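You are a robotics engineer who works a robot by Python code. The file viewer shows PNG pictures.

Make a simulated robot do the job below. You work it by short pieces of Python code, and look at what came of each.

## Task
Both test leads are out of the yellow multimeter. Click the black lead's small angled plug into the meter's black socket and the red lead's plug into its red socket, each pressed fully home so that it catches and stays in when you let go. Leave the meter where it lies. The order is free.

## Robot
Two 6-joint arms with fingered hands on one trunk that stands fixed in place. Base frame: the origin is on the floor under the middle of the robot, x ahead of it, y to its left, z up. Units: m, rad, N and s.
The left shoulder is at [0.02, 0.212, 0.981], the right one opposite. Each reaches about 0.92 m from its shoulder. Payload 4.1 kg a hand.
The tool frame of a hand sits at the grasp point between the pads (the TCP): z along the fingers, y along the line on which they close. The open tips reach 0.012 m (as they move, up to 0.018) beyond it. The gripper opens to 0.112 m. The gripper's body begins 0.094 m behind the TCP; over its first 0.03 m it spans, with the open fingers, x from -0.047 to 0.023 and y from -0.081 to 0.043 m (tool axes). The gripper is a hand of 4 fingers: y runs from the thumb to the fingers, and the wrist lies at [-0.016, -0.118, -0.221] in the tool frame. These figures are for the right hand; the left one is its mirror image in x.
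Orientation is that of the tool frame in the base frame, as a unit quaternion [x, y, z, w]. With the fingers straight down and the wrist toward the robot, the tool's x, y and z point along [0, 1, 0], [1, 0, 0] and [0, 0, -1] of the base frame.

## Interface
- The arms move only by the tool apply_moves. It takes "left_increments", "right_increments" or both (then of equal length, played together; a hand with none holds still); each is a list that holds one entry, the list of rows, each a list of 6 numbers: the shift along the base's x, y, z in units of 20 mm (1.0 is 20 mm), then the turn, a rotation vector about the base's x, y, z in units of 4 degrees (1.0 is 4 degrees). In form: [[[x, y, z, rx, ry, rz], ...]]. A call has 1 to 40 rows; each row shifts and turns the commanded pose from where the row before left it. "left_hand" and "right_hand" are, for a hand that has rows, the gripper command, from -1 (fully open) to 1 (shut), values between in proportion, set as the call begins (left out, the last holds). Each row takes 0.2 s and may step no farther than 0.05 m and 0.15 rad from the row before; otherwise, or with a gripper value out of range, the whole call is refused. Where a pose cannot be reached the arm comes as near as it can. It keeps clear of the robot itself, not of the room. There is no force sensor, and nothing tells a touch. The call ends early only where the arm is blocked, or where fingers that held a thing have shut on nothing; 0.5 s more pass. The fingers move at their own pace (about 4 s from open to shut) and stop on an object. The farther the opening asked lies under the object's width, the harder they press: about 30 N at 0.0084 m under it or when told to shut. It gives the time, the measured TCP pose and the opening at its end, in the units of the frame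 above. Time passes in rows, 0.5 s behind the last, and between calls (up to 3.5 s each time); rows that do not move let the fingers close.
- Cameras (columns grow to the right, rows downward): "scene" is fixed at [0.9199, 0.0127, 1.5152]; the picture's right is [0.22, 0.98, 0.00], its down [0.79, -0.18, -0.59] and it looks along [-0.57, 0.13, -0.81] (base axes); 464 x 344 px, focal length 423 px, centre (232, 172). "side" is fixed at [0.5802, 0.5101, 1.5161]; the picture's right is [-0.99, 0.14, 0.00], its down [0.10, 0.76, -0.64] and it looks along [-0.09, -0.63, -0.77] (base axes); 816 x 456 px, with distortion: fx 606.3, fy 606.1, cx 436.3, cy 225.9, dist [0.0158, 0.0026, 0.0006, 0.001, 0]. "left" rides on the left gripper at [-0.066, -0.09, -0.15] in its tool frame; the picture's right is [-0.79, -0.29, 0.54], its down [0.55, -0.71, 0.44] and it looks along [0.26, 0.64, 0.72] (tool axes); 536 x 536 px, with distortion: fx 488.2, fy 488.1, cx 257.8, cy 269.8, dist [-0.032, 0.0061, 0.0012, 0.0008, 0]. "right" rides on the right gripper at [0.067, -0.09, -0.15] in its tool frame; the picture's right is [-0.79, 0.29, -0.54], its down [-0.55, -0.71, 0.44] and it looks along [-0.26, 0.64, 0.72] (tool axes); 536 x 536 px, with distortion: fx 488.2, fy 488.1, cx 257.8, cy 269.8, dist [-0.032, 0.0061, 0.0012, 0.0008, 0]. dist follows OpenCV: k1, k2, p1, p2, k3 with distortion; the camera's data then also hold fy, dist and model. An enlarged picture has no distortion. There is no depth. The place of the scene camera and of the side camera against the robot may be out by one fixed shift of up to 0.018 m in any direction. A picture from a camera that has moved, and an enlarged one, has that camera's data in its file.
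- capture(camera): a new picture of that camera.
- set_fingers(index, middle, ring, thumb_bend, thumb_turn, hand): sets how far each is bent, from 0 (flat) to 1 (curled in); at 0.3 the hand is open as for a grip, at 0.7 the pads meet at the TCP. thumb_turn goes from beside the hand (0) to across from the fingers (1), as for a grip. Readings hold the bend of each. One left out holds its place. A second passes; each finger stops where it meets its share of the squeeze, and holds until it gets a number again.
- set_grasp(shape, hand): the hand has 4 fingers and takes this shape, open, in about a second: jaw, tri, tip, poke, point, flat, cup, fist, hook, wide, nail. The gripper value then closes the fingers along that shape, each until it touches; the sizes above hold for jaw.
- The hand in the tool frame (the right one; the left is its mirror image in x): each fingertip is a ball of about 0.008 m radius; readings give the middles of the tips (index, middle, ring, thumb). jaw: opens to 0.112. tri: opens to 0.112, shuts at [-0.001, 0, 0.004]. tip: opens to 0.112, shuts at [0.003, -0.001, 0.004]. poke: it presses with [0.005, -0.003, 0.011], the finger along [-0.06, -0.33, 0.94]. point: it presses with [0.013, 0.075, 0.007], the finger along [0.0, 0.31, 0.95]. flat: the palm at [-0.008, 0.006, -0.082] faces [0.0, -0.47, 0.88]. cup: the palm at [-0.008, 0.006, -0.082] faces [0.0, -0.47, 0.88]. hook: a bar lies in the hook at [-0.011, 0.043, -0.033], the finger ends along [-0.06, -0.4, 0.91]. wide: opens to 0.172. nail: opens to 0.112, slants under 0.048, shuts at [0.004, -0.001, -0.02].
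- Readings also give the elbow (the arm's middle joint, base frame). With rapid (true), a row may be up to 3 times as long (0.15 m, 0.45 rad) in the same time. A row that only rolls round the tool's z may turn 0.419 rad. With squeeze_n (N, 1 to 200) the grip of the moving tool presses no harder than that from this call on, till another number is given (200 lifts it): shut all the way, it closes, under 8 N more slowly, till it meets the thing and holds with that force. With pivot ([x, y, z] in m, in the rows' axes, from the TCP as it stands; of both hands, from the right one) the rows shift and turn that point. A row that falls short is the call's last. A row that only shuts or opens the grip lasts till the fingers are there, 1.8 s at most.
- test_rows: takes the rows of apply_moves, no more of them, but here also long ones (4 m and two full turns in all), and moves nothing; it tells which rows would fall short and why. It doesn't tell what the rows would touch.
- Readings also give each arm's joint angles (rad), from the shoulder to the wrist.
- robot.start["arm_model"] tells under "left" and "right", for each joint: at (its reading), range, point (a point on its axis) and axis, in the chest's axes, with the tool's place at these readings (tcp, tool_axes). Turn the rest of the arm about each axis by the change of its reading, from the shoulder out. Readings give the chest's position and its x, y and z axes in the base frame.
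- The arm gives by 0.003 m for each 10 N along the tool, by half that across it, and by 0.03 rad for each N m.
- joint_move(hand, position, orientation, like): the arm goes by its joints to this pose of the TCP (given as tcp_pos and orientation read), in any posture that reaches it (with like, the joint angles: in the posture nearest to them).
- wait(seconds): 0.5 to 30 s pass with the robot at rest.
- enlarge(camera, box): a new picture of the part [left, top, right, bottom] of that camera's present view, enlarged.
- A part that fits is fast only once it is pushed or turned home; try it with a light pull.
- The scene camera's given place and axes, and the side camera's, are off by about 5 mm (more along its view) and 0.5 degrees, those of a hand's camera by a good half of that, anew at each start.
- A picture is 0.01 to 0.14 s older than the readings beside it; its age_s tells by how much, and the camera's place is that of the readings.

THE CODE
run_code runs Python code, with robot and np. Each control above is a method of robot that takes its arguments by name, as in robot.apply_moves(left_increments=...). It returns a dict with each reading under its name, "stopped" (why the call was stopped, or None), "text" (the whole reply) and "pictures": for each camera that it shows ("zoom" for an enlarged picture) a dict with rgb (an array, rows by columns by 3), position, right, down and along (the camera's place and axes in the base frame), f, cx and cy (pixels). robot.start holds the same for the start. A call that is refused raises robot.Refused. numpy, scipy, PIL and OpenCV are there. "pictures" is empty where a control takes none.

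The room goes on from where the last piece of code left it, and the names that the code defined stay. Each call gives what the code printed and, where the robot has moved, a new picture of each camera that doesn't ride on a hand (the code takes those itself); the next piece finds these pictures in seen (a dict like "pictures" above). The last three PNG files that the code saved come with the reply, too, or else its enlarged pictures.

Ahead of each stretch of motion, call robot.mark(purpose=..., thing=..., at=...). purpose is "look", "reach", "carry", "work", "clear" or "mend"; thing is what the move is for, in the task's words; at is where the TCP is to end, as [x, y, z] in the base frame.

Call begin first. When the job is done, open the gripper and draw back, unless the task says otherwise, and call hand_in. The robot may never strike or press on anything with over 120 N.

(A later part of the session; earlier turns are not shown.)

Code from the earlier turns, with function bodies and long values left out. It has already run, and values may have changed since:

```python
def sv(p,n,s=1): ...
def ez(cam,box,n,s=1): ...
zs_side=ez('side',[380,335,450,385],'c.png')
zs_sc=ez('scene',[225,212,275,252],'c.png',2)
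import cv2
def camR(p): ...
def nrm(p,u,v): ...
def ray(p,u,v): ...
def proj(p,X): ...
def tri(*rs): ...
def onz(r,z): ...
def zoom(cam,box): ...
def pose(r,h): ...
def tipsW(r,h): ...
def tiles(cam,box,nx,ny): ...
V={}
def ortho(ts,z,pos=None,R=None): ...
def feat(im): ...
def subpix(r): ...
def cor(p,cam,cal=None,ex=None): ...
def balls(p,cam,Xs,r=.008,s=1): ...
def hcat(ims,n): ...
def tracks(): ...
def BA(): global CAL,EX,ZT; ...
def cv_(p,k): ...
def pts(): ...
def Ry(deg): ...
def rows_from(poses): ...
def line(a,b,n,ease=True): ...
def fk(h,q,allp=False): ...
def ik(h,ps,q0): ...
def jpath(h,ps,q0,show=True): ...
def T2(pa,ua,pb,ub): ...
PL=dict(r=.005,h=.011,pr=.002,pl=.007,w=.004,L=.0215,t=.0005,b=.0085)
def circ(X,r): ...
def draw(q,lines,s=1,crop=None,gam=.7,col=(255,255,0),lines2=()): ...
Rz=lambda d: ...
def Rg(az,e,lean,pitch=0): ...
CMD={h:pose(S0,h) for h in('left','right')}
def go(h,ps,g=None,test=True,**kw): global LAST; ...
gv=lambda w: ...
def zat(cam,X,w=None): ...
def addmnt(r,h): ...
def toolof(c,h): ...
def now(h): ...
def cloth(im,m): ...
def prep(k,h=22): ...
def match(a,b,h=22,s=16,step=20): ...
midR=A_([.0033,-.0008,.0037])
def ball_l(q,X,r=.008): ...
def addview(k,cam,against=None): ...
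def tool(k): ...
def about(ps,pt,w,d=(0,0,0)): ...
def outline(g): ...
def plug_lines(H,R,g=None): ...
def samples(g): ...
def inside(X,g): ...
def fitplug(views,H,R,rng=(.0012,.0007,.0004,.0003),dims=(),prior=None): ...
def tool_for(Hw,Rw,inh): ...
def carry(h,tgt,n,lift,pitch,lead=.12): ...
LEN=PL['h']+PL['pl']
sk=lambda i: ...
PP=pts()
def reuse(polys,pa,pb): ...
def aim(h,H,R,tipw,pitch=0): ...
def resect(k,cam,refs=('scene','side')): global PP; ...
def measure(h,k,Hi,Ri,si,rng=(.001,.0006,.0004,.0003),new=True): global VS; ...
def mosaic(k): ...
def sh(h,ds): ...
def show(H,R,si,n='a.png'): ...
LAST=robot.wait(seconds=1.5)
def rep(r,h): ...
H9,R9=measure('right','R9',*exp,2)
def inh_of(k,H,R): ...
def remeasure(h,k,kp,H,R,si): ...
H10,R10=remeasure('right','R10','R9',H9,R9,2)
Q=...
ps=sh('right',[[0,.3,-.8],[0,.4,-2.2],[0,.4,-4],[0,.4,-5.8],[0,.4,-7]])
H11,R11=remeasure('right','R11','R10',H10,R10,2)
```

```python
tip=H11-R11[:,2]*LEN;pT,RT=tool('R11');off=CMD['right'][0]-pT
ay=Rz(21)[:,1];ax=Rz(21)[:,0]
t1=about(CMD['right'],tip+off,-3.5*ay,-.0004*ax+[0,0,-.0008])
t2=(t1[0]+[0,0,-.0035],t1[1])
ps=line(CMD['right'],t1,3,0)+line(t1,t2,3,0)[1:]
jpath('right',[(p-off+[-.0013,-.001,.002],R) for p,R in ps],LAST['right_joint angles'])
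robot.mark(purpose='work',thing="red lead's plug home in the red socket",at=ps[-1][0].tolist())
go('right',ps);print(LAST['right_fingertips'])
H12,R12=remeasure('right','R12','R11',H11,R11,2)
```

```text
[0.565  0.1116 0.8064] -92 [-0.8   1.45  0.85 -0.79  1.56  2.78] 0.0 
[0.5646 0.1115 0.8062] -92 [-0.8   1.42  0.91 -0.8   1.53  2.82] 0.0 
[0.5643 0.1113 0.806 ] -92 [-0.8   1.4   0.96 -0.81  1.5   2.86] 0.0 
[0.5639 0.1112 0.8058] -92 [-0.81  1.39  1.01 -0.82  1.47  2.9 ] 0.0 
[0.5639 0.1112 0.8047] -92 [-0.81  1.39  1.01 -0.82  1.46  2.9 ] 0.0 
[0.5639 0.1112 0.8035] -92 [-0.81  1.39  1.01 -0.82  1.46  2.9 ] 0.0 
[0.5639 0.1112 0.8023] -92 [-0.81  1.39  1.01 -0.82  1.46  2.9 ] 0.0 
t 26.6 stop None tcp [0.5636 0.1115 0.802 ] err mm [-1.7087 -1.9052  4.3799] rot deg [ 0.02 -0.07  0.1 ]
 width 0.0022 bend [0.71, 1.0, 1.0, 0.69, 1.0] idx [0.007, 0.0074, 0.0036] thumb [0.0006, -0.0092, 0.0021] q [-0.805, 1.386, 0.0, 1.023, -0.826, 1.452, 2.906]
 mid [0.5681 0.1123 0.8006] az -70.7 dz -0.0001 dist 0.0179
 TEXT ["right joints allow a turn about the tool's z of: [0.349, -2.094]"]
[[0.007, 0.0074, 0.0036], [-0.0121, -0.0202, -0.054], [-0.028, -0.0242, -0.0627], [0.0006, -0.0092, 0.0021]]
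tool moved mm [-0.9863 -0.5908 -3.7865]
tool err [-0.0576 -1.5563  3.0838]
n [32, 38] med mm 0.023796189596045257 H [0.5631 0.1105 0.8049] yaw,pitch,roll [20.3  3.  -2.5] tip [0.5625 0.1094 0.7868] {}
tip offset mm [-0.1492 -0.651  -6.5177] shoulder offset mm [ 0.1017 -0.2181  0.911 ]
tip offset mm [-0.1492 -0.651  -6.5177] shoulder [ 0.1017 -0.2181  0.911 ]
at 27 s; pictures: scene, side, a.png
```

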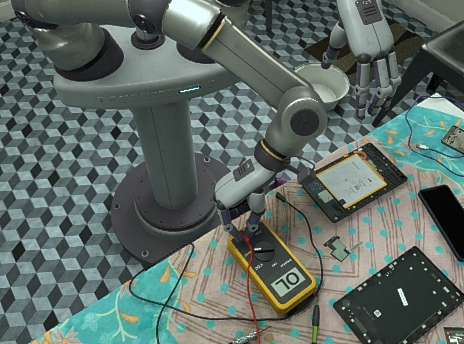

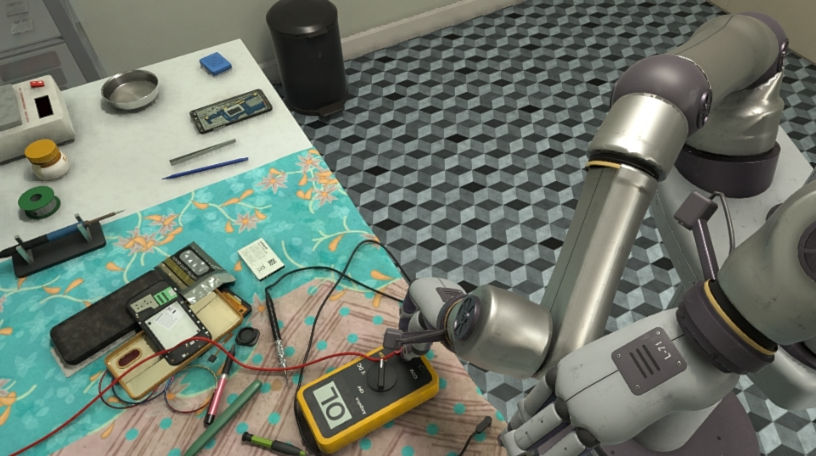

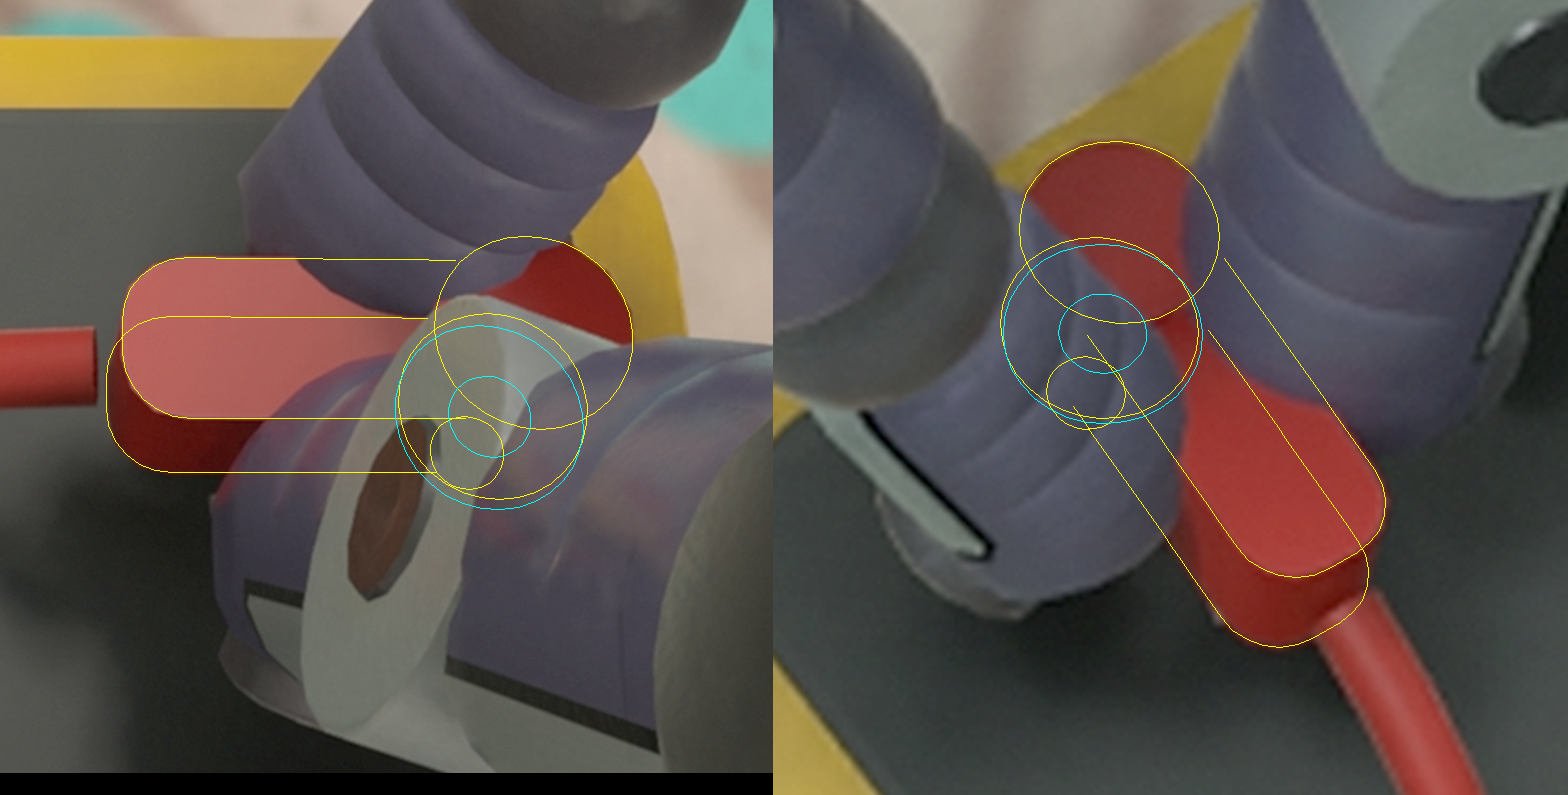

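```python
pT,RT=tool('R12');off=CMD['right'][0]-pT
t1=about(CMD['right'],PP[2]+off,1.2*ax-.5*ay,[0,0,-.0035])
ps=line(CMD['right'],t1,4,0)
robot.mark(purpose='work',thing="red lead's plug home in the red socket",at=ps[-1][0].tolist())
go('right',ps);print(LAST['right_fingertips'])
H13,R13=remeasure('right','R13','R12',H12,R12,2)
```

```text
t 27.6 stop None tcp [0.5636 0.1113 0.8002] err mm [-1.7039 -1.9364  6.0403] rot deg [-0.01 -0.64  0.05]
 width 0.0022 bend [0.71, 1.0, 1.0, 0.69, 1.0] idx [0.007, 0.0074, 0.0036] thumb [0.0006, -0.0092, 0.0021] q [-0.803, 1.368, 0.0, 1.059, -0.827, 1.421, 2.93]
 mid [0.5682 0.1121 0.7988] az -70.8 dz -0.0004 dist 0.0179
 TEXT ["right joints allow a turn about the tool's z of: [0.349, -2.094]"]
[[0.007, 0.0074, 0.0036], [-0.0121, -0.0202, -0.054], [-0.028, -0.0242, -0.0627], [0.0006, -0.0092, 0.0021]]
tool moved mm [-0.1961  0.372  -1.1439]
tool err [-0.2597 -1.1262  5.4273]
n [32, 37] med mm 0.03821959527320795 H [0.5632 0.1106 0.8041] yaw,pitch,roll [21.   4.4 -2.5] tip [0.5622 0.1094 0.786 ] {}
tip offset mm [-0.4607 -0.664  -7.12  ] shoulder offset mm [-0.0422 -0.1622  0.2968]
tip offset mm [-0.4607 -0.664  -7.12  ] shoulder [-0.0422 -0.1622  0.2968]
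at 28 s; pictures: scene, side, a.png
```

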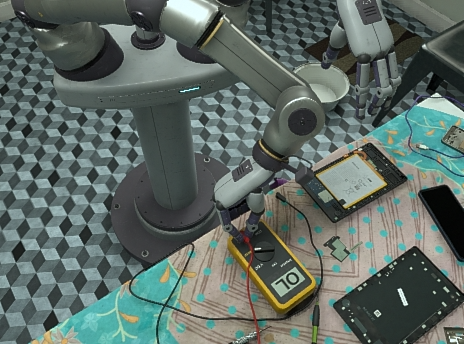

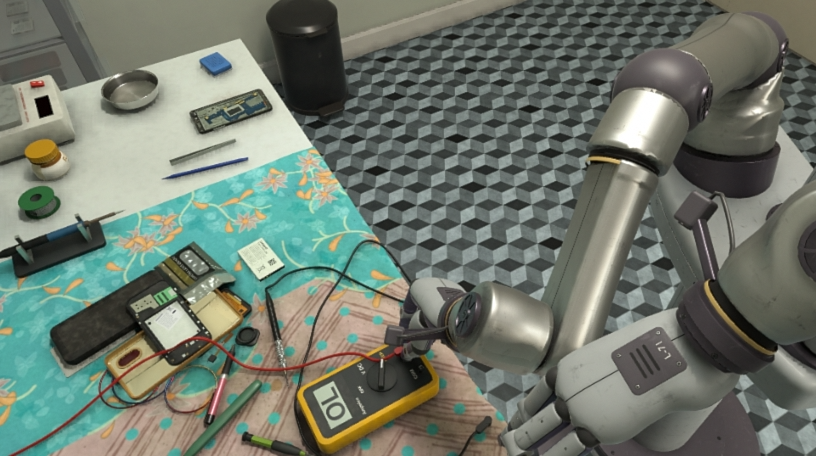

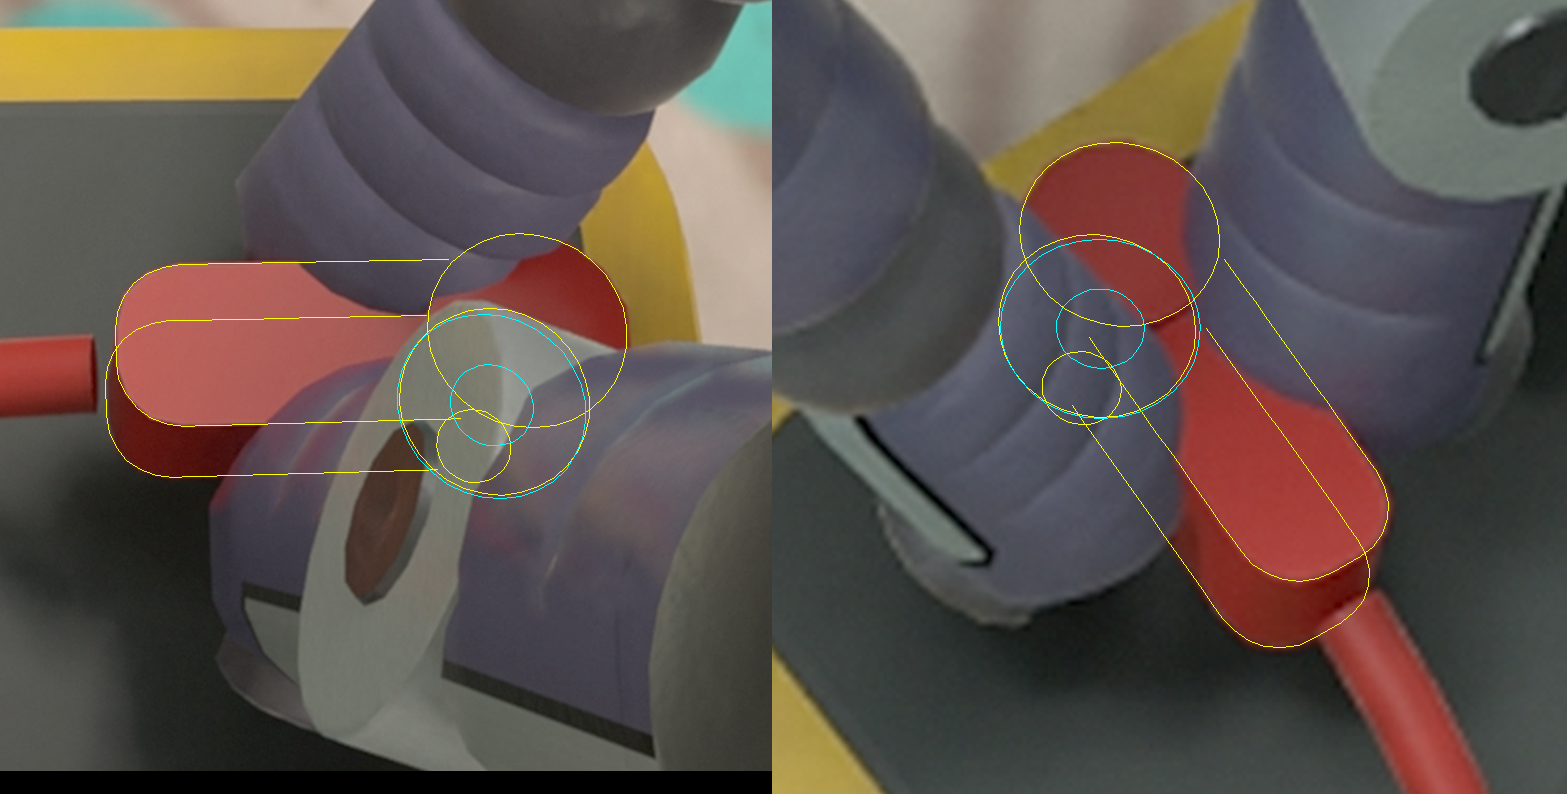

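```python
pT,RT=tool('R13');off=CMD['right'][0]-pT
fo=fk('right',LAST['right_joint angles'])
for dp,dr,dy in((-3,1.5,0),(-3,0,0),(-3,1.5,8),(-3,1.5,-8),(-3,1.5,-14),(-2,1,0)):
    t=about(about(fo,PP[2]+fo[0]-pT,dr*ax+dp*ay),PP[2]+fo[0]-pT,[0,0,dy])
    print(dp,dr,dy,ik('right',t,LAST['right_joint angles']))
zs=zoom('side',[380,335,450,385]);zc=zoom('scene',[225,212,275,252])
hcat([draw(cor(zs,'side'),sk(3),1),draw(cor(zc,'scene'),sk(3),2)],'a.png')
```

```text
-3 1.5 0 (array([-0.8016,  1.3174,  0.    ,  1.1722, -0.8524,  1.3322,  3.0124]), np.float64(3.4420597805066604e-16))
-3 0 0 (array([-0.8073,  1.3317,  0.    ,  1.158 , -0.8653,  1.3551,  3.0175]), np.float64(3.517882145372316e-16))
-3 1.5 8 (array([-0.7954,  1.2536,  0.    ,  1.3259, -0.9389,  1.2139,  2.9888]), np.float64(2.3777438432472586e-16))
-3 1.5 -8 (array([-0.802 ,  1.3932,  0.    ,  0.9891, -0.7784,  1.464 ,  3.0354]), np.float64(2.937958224607426e-16))
-3 1.5 -14 (array([-0.7988,  1.4656,  0.    ,  0.8156, -0.7319,  1.5788,  3.0464]), np.float64(1.784011339775106e-16))
-2 1 0 (array([-0.8022,  1.3334,  0.    ,  1.1359, -0.843 ,  1.3612,  2.985 ]), np.float64(4.1035803554129114e-16))
at 28 s; pictures: a.png
```

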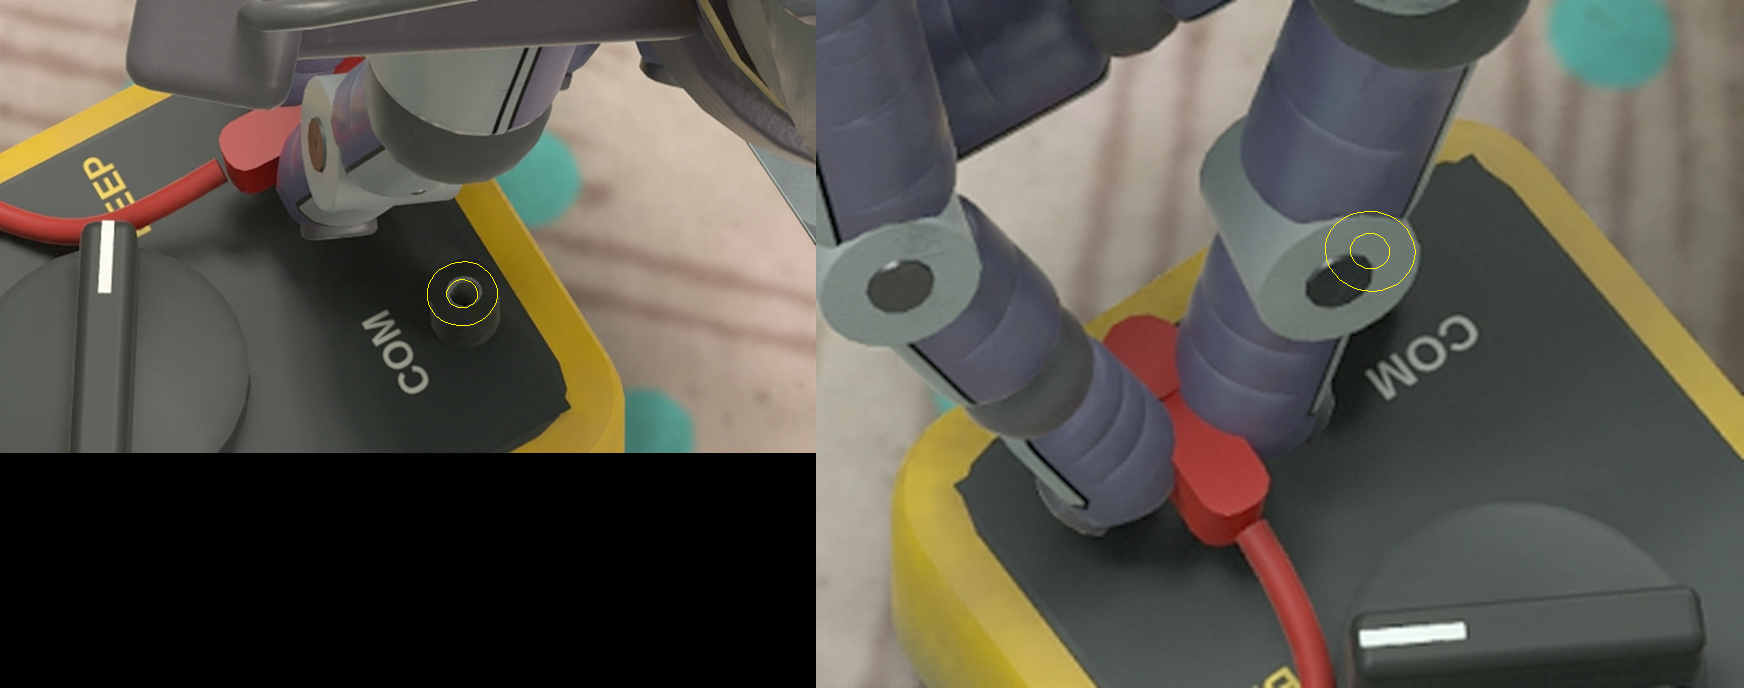

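```python
t1=about(CMD['right'],PP[2]+off-[0,0,.002],2*ax-1.2*ay,[0,0,-.0018])
ps=line(CMD['right'],t1,3,0)
robot.mark(purpose='work',thing="red lead's plug home in the red socket",at=ps[-1][0].tolist())
go('right',ps);print(LAST['right_fingertips'])
H14,R14=remeasure('right','R14','R13',H13,R13,2)
```

```text
t 28.5 stop None tcp [0.5635 0.1121 0.7993] err mm [-1.744  -0.7955  6.847 ] rot deg [ 0.   -0.53  0.06]
 width 0.0024 bend [0.71, 1.0, 1.0, 0.69, 1.0] idx [0.007, 0.0074, 0.0036] thumb [0.0006, -0.0092, 0.0021] q [-0.796, 1.335, 0.0, 1.119, -0.822, 1.361, 2.957]
 mid [0.5681 0.113  0.798 ] az -70.7 dz -0.0011 dist 0.0179
 TEXT ["right joints allow a turn about the tool's z of: [0.175, -2.094]"]
[[0.007, 0.0074, 0.0036], [-0.0121, -0.0202, -0.054], [-0.028, -0.0242, -0.0627], [0.0006, -0.0092, 0.0021]]
tool moved mm [ 0.1526 -0.1093 -0.8858]
tool err [ 0.003  -0.8367  6.2446]
n [33, 37] med mm 0.042058157225730586 H [0.5636 0.1104 0.8042] yaw,pitch,roll [21.1  5.5 -0.9] tip [0.562  0.1095 0.7861] {}
tip offset mm [-0.6315 -0.5458 -7.2388] shoulder offset mm [-0.0065 -0.1795  0.1714]
tip offset mm [-0.6315 -0.5458 -7.2388] shoulder [-0.0065 -0.1795  0.1714]
at 28 s; pictures: scene, side, a.png
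```

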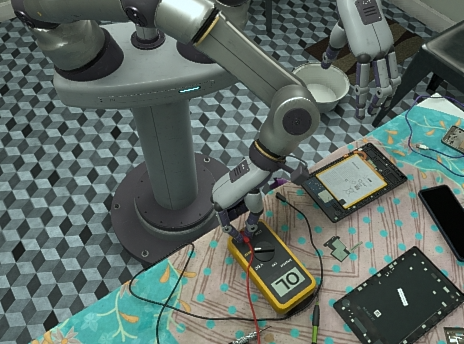

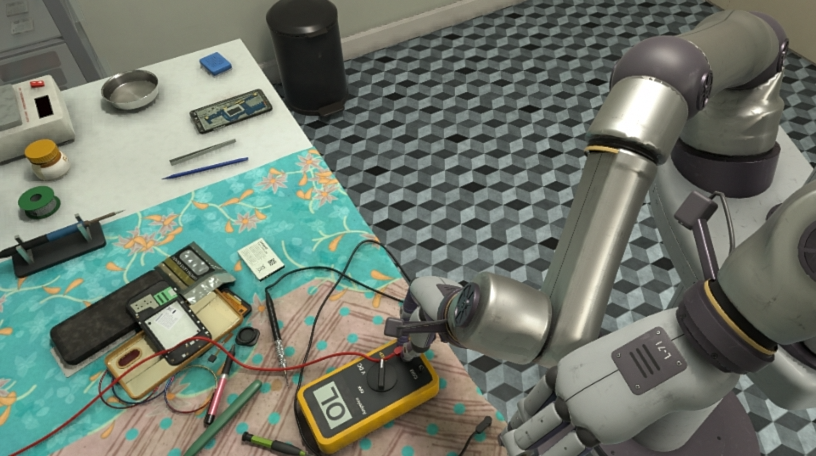

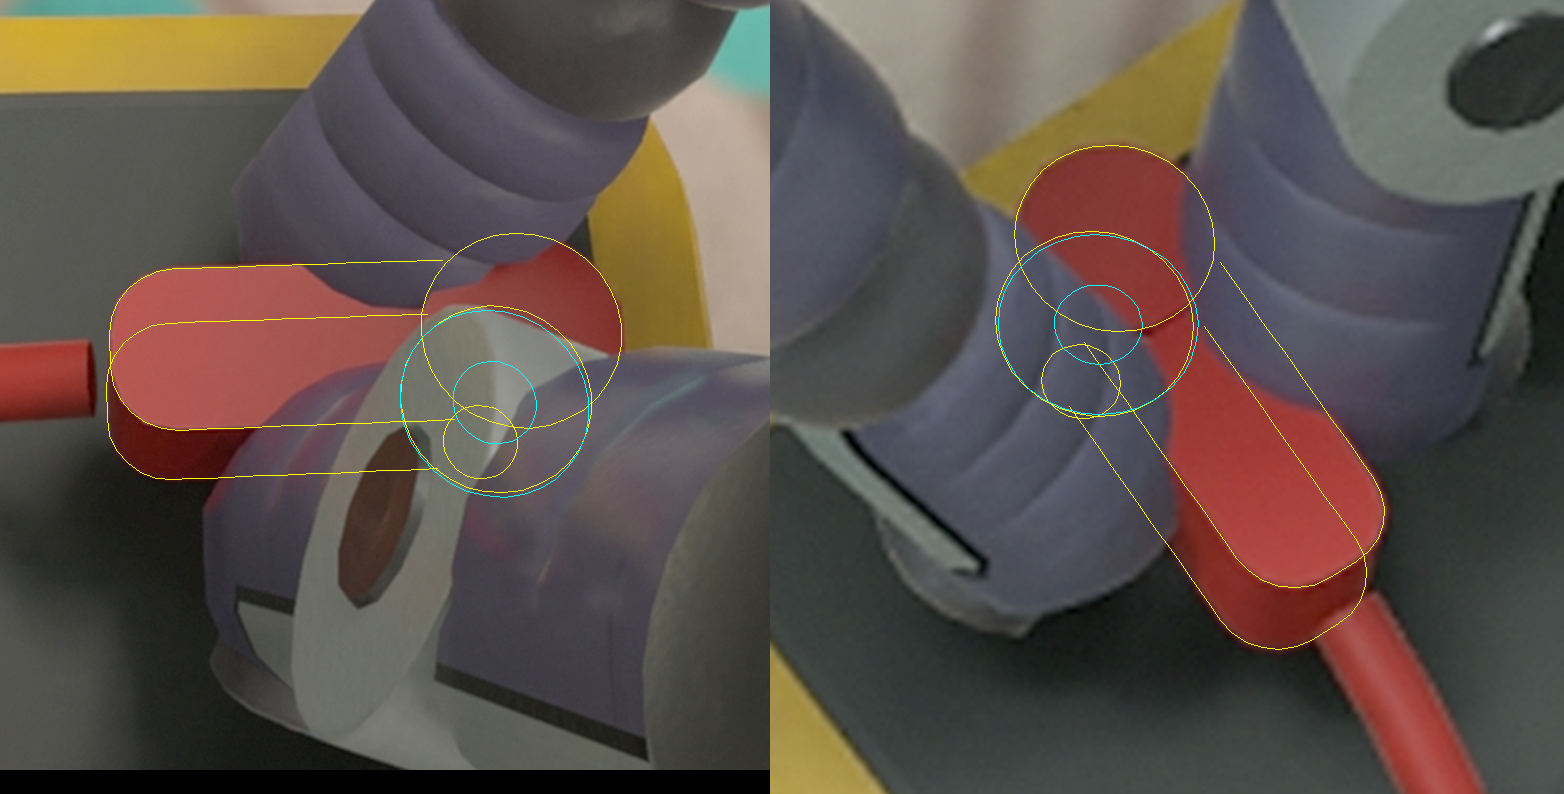

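```python
t1=about(CMD['right'],CMD['right'][0]+CMD['right'][1]@midR,2*ay,[0,0,.0105])
ps=line(CMD['right'],t1,5,0)
robot.mark(purpose='work',thing="light pull on the red lead's plug",at=ps[-1][0].tolist())
go('right',ps);print(LAST['right_fingertips'])
resect('R15','right');print('moved',(tool('R15')[0]-tool('R14')[0])*1e3)
H15,R15=measure('right','R15',PP[2]+[0,0,PL['h']+.0003],Rz(21),2,new=False,rng=(.0012,.0008,.0005,.0003));show(H15,R15,2)
zs=zoom('side',[380,335,450,385]);zc=zoom('scene',[225,212,275,252])
hcat([draw(cor(zs,'side'),sk(3),1),draw(cor(zc,'scene'),sk(3),2)],'b.png')
```

```text
t 29.7 stop None tcp [0.5634 0.1105 0.8014] err mm [-1.9226 -2.4257 -1.7046] rot deg [ 0.2  -0.18  0.09]
 width 0.0019 bend [0.7, 1.0, 1.0, 0.69, 1.0] idx [0.007, 0.0074, 0.0036] thumb [0.0006, -0.0092, 0.0021] q [-0.794, 1.356, 0.0, 1.047, -0.789, 1.41, 2.892]
 mid [0.5679 0.1114 0.7999] az -70.8 dz -0.0012 dist 0.0179
 TEXT ["right joints allow a turn about the tool's z of: [0.349, -2.094]"]
[[0.007, 0.0074, 0.0036], [-0.0121, -0.0202, -0.054], [-0.028, -0.0242, -0.0627], [0.0006, -0.0092, 0.0021]]
moved [-0.8827  0.5442  1.837 ]
tool err [-0.9225 -0.2294 -2.5756]
n [33, 35] med mm 0.044205907870203696 H [0.5622 0.1109 0.8041] yaw,pitch,roll [19.4  1.4  0.2] tip [0.5618 0.1108 0.786 ] {}
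tip offset mm [-0.9332  0.6749 -7.6725] shoulder offset mm [-0.7577  0.7118 -0.2292]
tip offset mm [-0.9332  0.6749 -7.6725] shoulder [-0.7577  0.7118 -0.2292]
at 30 s; pictures: scene, side, a.png, b.png
```

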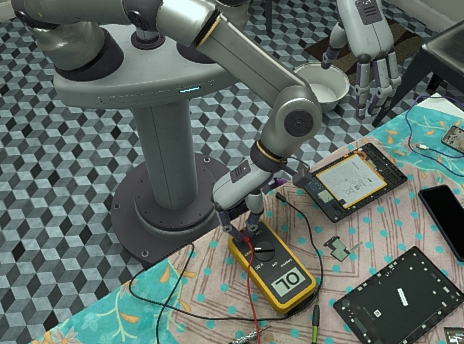

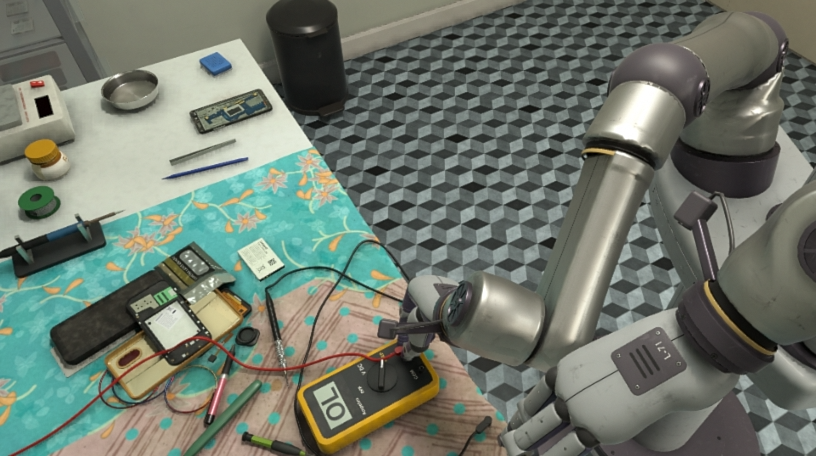

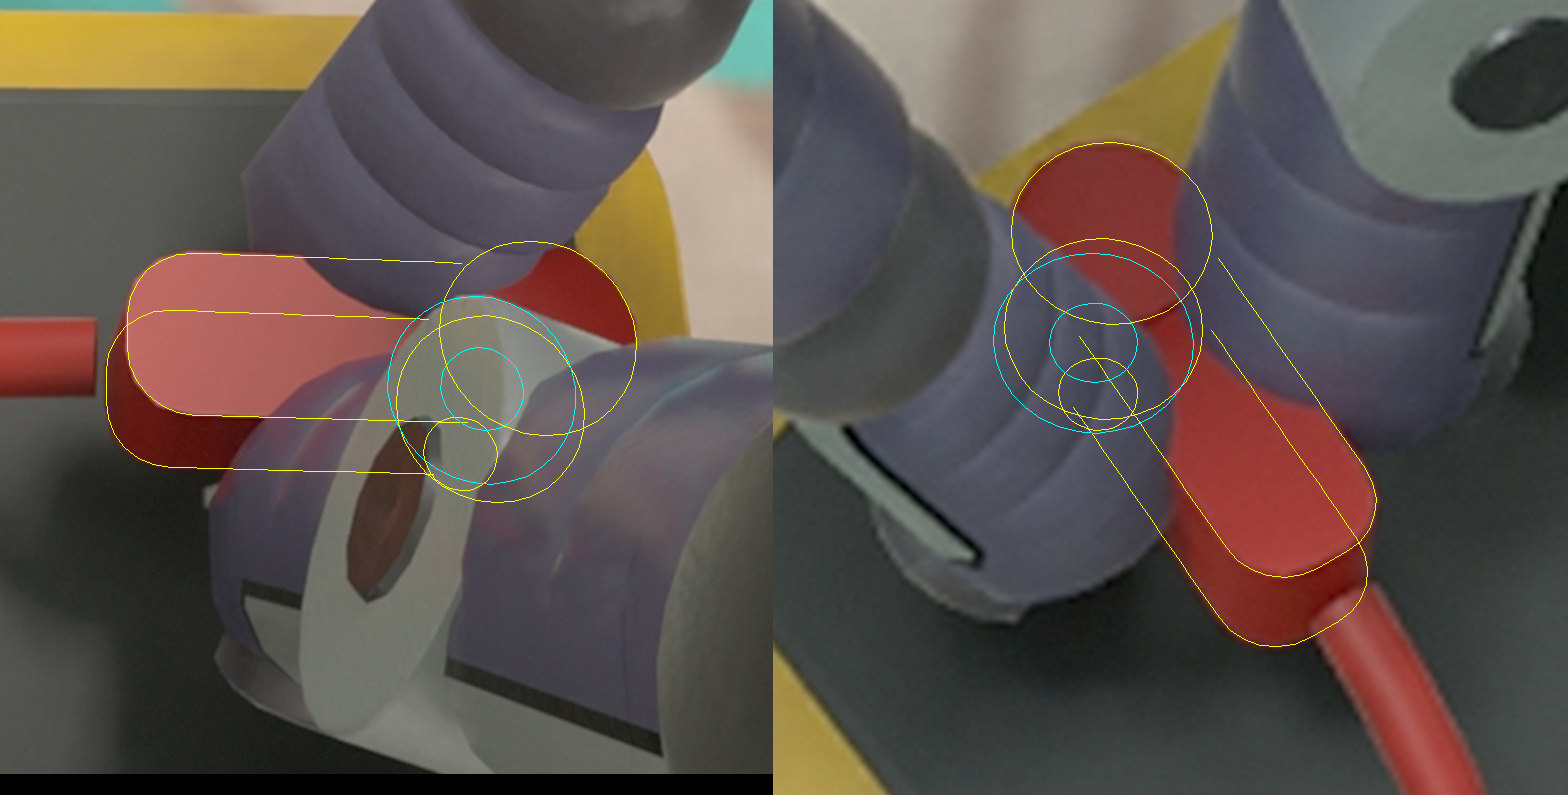

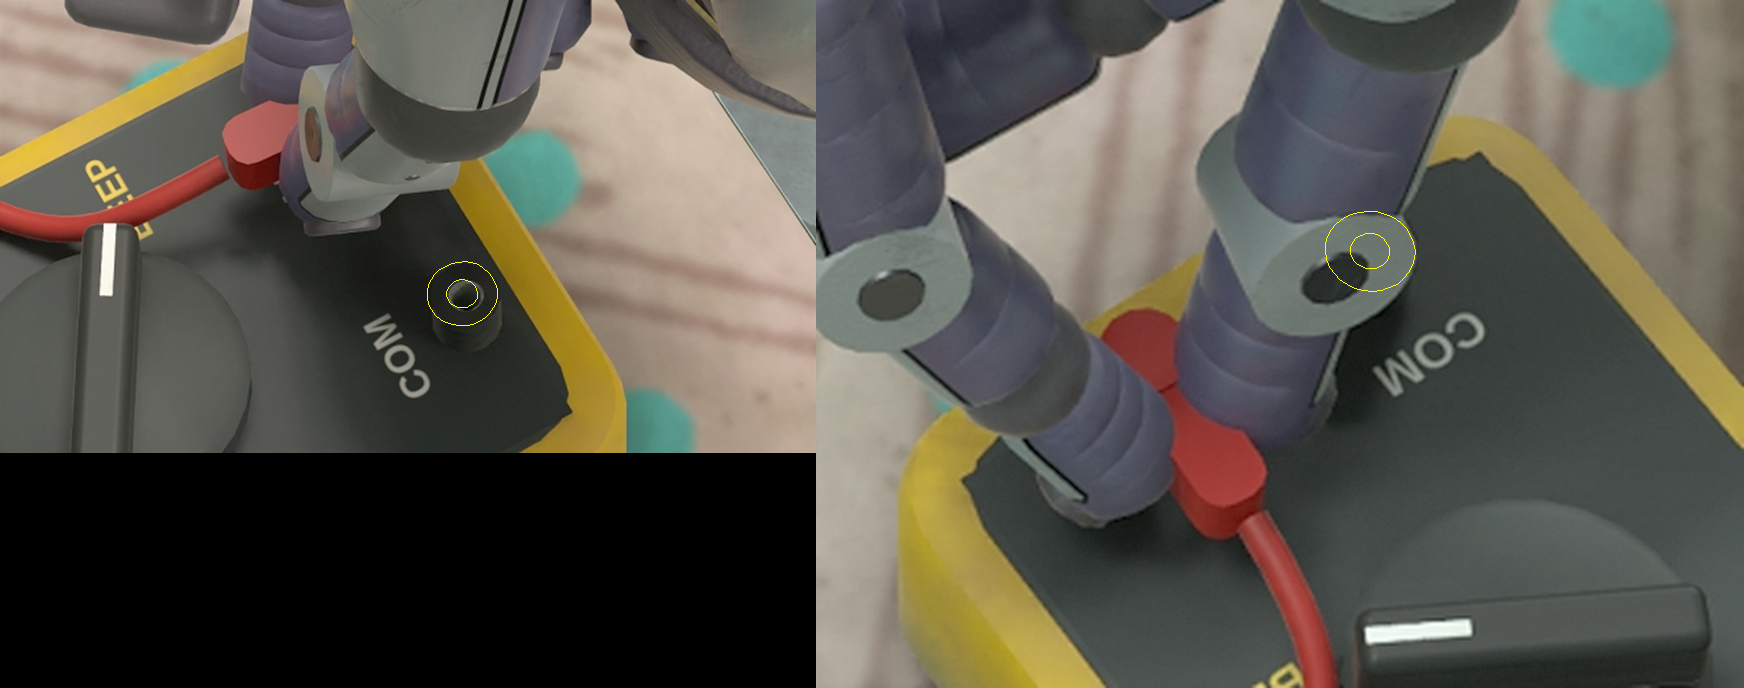

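```python
ps=sh('right',[[.1,-.1,.6],[.2,-.2,1.3]])
robot.mark(purpose='work',thing="light pull on the red lead's plug",at=ps[-1][0].tolist())
go('right',ps,test=False)
resect('R16','right');print('moved',(tool('R16')[0]-tool('R15')[0])*1e3)
H16,R16=measure('right','R16',H15+[0,0,.0005],R15,2,new=False,rng=(.0012,.0008,.0005,.0003));show(H16,R16,2)
def track(p0,uv,p1,h):
    a=cv2.cvtColor(np.asarray(p0['rgb']).astype('uint8'),cv2.COLOR_RGB2GRAY).astype('f4');b=cv2.cvtColor(np.asarray(p1['rgb']).astype('uint8'),cv2.COLOR_RGB2GRAY).astype('f4')
    u,v=uv;r=cv2.matchTemplate(b,a[v-h:v+h+1,u-h:u+h+1],cv2.TM_CCOEFF_NORMED);q=subpix(r);return q[0][::-1]+h,q[1]
def com_shift():
    zs=zoom('side',[380,335,450,385]);zc=zoom('scene',[225,212,275,252])
    a,sa=track(zs_side,(393,354),zs,36);b,sb=track(zs_sc,(305,180),zc,24)
    d=(T2(zs,a,zc,b)[0]-T2(zs_side,(393,354),zs_sc,(305,180))[0]);print('meter (COM label) shift mm',d*1e3,round(sa,2),round(sb,2));return d
com_shift();
```

```text
t 30.2 stop None tcp [0.5633 0.1105 0.8016] err mm [-2.2226 -2.2257 -2.8046] rot deg [ 0.2  -0.18  0.09]
 width 0.0019 bend [0.7, 1.0, 1.0, 0.69, 1.0] idx [0.007, 0.0074, 0.0036] thumb [0.0006, -0.0092, 0.0021] q [-0.794, 1.356, 0.0, 1.049, -0.789, 1.41, 2.892]
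 mid [0.5678 0.1114 0.8001] az -70.8 dz -0.0012 dist 0.0179
 TEXT ["right joints allow a turn about the tool's z of: [0.349, -2.094]"]
moved [ 0.0258 -0.0105  0.0545]
tool err [-1.0765  0.0284 -3.8167]
n [32, 36] med mm 0.03806888919035888 H [0.5624 0.1111 0.8048] yaw,pitch,roll [19.5  0.8 -0.1] tip [0.5621 0.111  0.7866] {}
tip offset mm [-0.6024  0.871  -7.2281] shoulder offset mm [-0.5037  0.9131  0.2166]
tip offset mm [-0.6024  0.871  -7.2281] shoulder [-0.5037  0.9131  0.2166]
meter (COM label) shift mm [-0.4843  1.0229  0.0043] 0.99 0.97
at 30 s; pictures: scene, side, a.png
```

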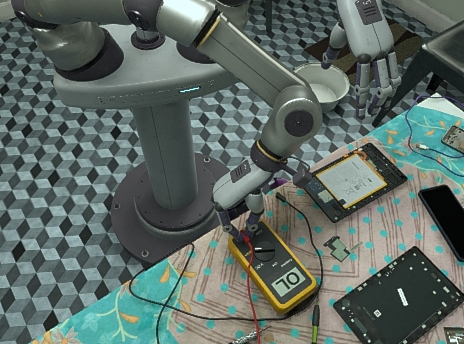

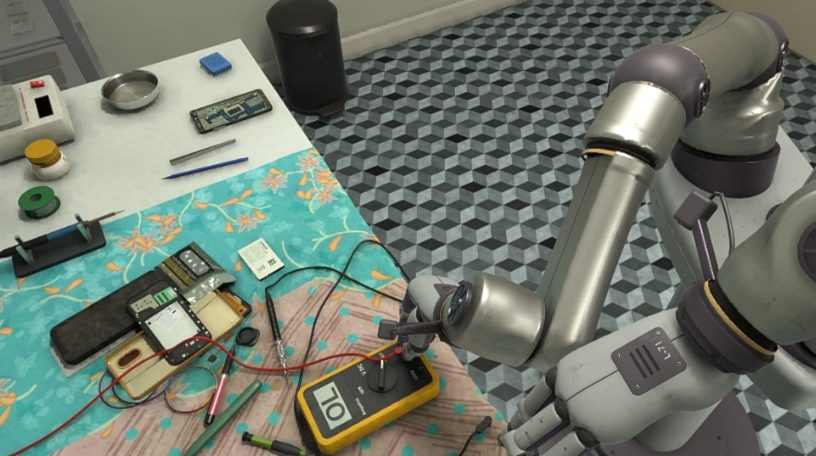

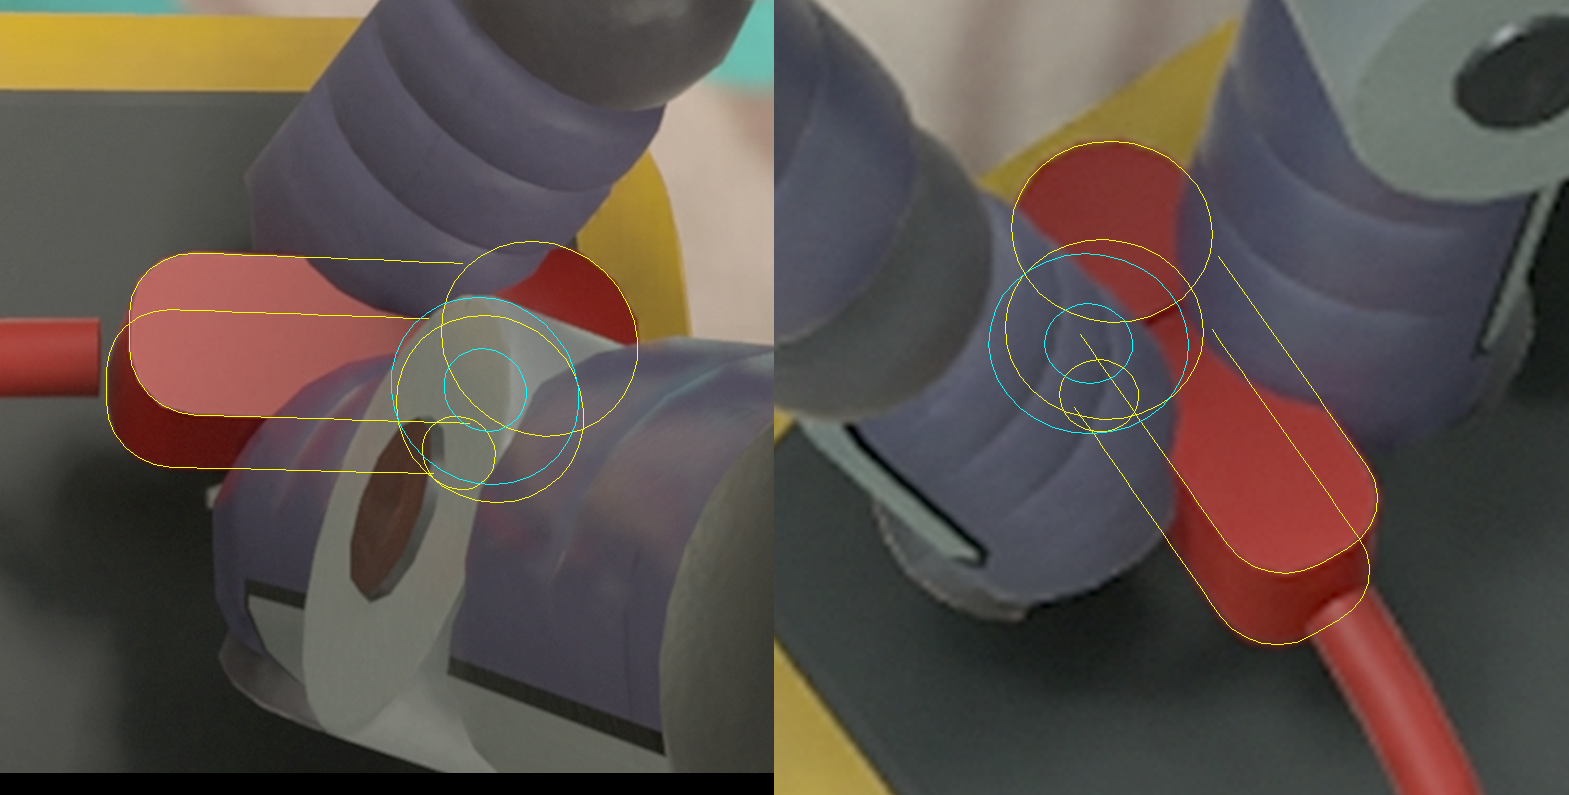

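```python
ps=sh('right',[[0,0,.7],[0,0,1.5],[0,0,1.5]])
robot.mark(purpose='work',thing="light pull on the red lead's plug",at=ps[-1][0].tolist())
go('right',ps,test=False)
resect('R17','right');print('moved',(tool('R17')[0]-tool('R16')[0])*1e3)
H17,R17=measure('right','R17',H16+tool('R17')[0]-tool('R16')[0],R16,2,new=False,rng=(.0012,.0008,.0005,.0003));show(H17,R17,2)
com_shift()
def corner_shift():
    zs=zoom('side',[380,335,450,385]);zc=zoom('scene',[225,212,275,252])
    b,sb=track(zs_sc,(72,243),zc,14);print('scene corner px',b-[72,243],sb)
    b,sb=track(zs_sc,(330,80),zc,14);print('scene far corner px',b-[330,80],sb)
corner_shift()
```

```text
t 30.9 stop None tcp [0.5638 0.1118 0.8051] err mm [-1.7226 -0.9257 -0.8046] rot deg [ 0.43 -0.19  0.12]
 width 0.0019 bend [0.7, 1.0, 1.0, 0.69, 1.0] idx [0.007, 0.0074, 0.0036] thumb [0.0006, -0.0092, 0.0021] q [-0.794, 1.351, 0.0, 1.051, -0.789, 1.412, 2.89]
 mid [0.5683 0.1127 0.8036] az -70.8 dz -0.0012 dist 0.0179
 TEXT ["right joints allow a turn about the tool's z of: [0.349, -2.094]"]
moved [ 0.4418 -0.9125  2.338 ]
tool err [-0.6703 -0.8725 -2.996 ]
n [30, 36] med mm 0.039379903811563775 H [0.5631 0.1103 0.8072] yaw,pitch,roll [19.9  0.5  0.2] tip [0.5629 0.1103 0.7891] {}
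tip offset mm [ 0.1935  0.1538 -4.7529] shoulder offset mm [0.2688 0.1506 2.6922]
tip offset mm [ 0.1935  0.1538 -4.7529] shoulder [0.2688 0.1506 2.6922]
meter (COM label) shift mm [0.0317 0.5644 1.6669] 0.98 0.96
scene corner px [ 2.0113 -5.0812] 0.9895607829093933
scene far corner px [ 2.7002 -4.848 ] 0.9935044050216675
at 31 s; pictures: scene, side, a.png
```

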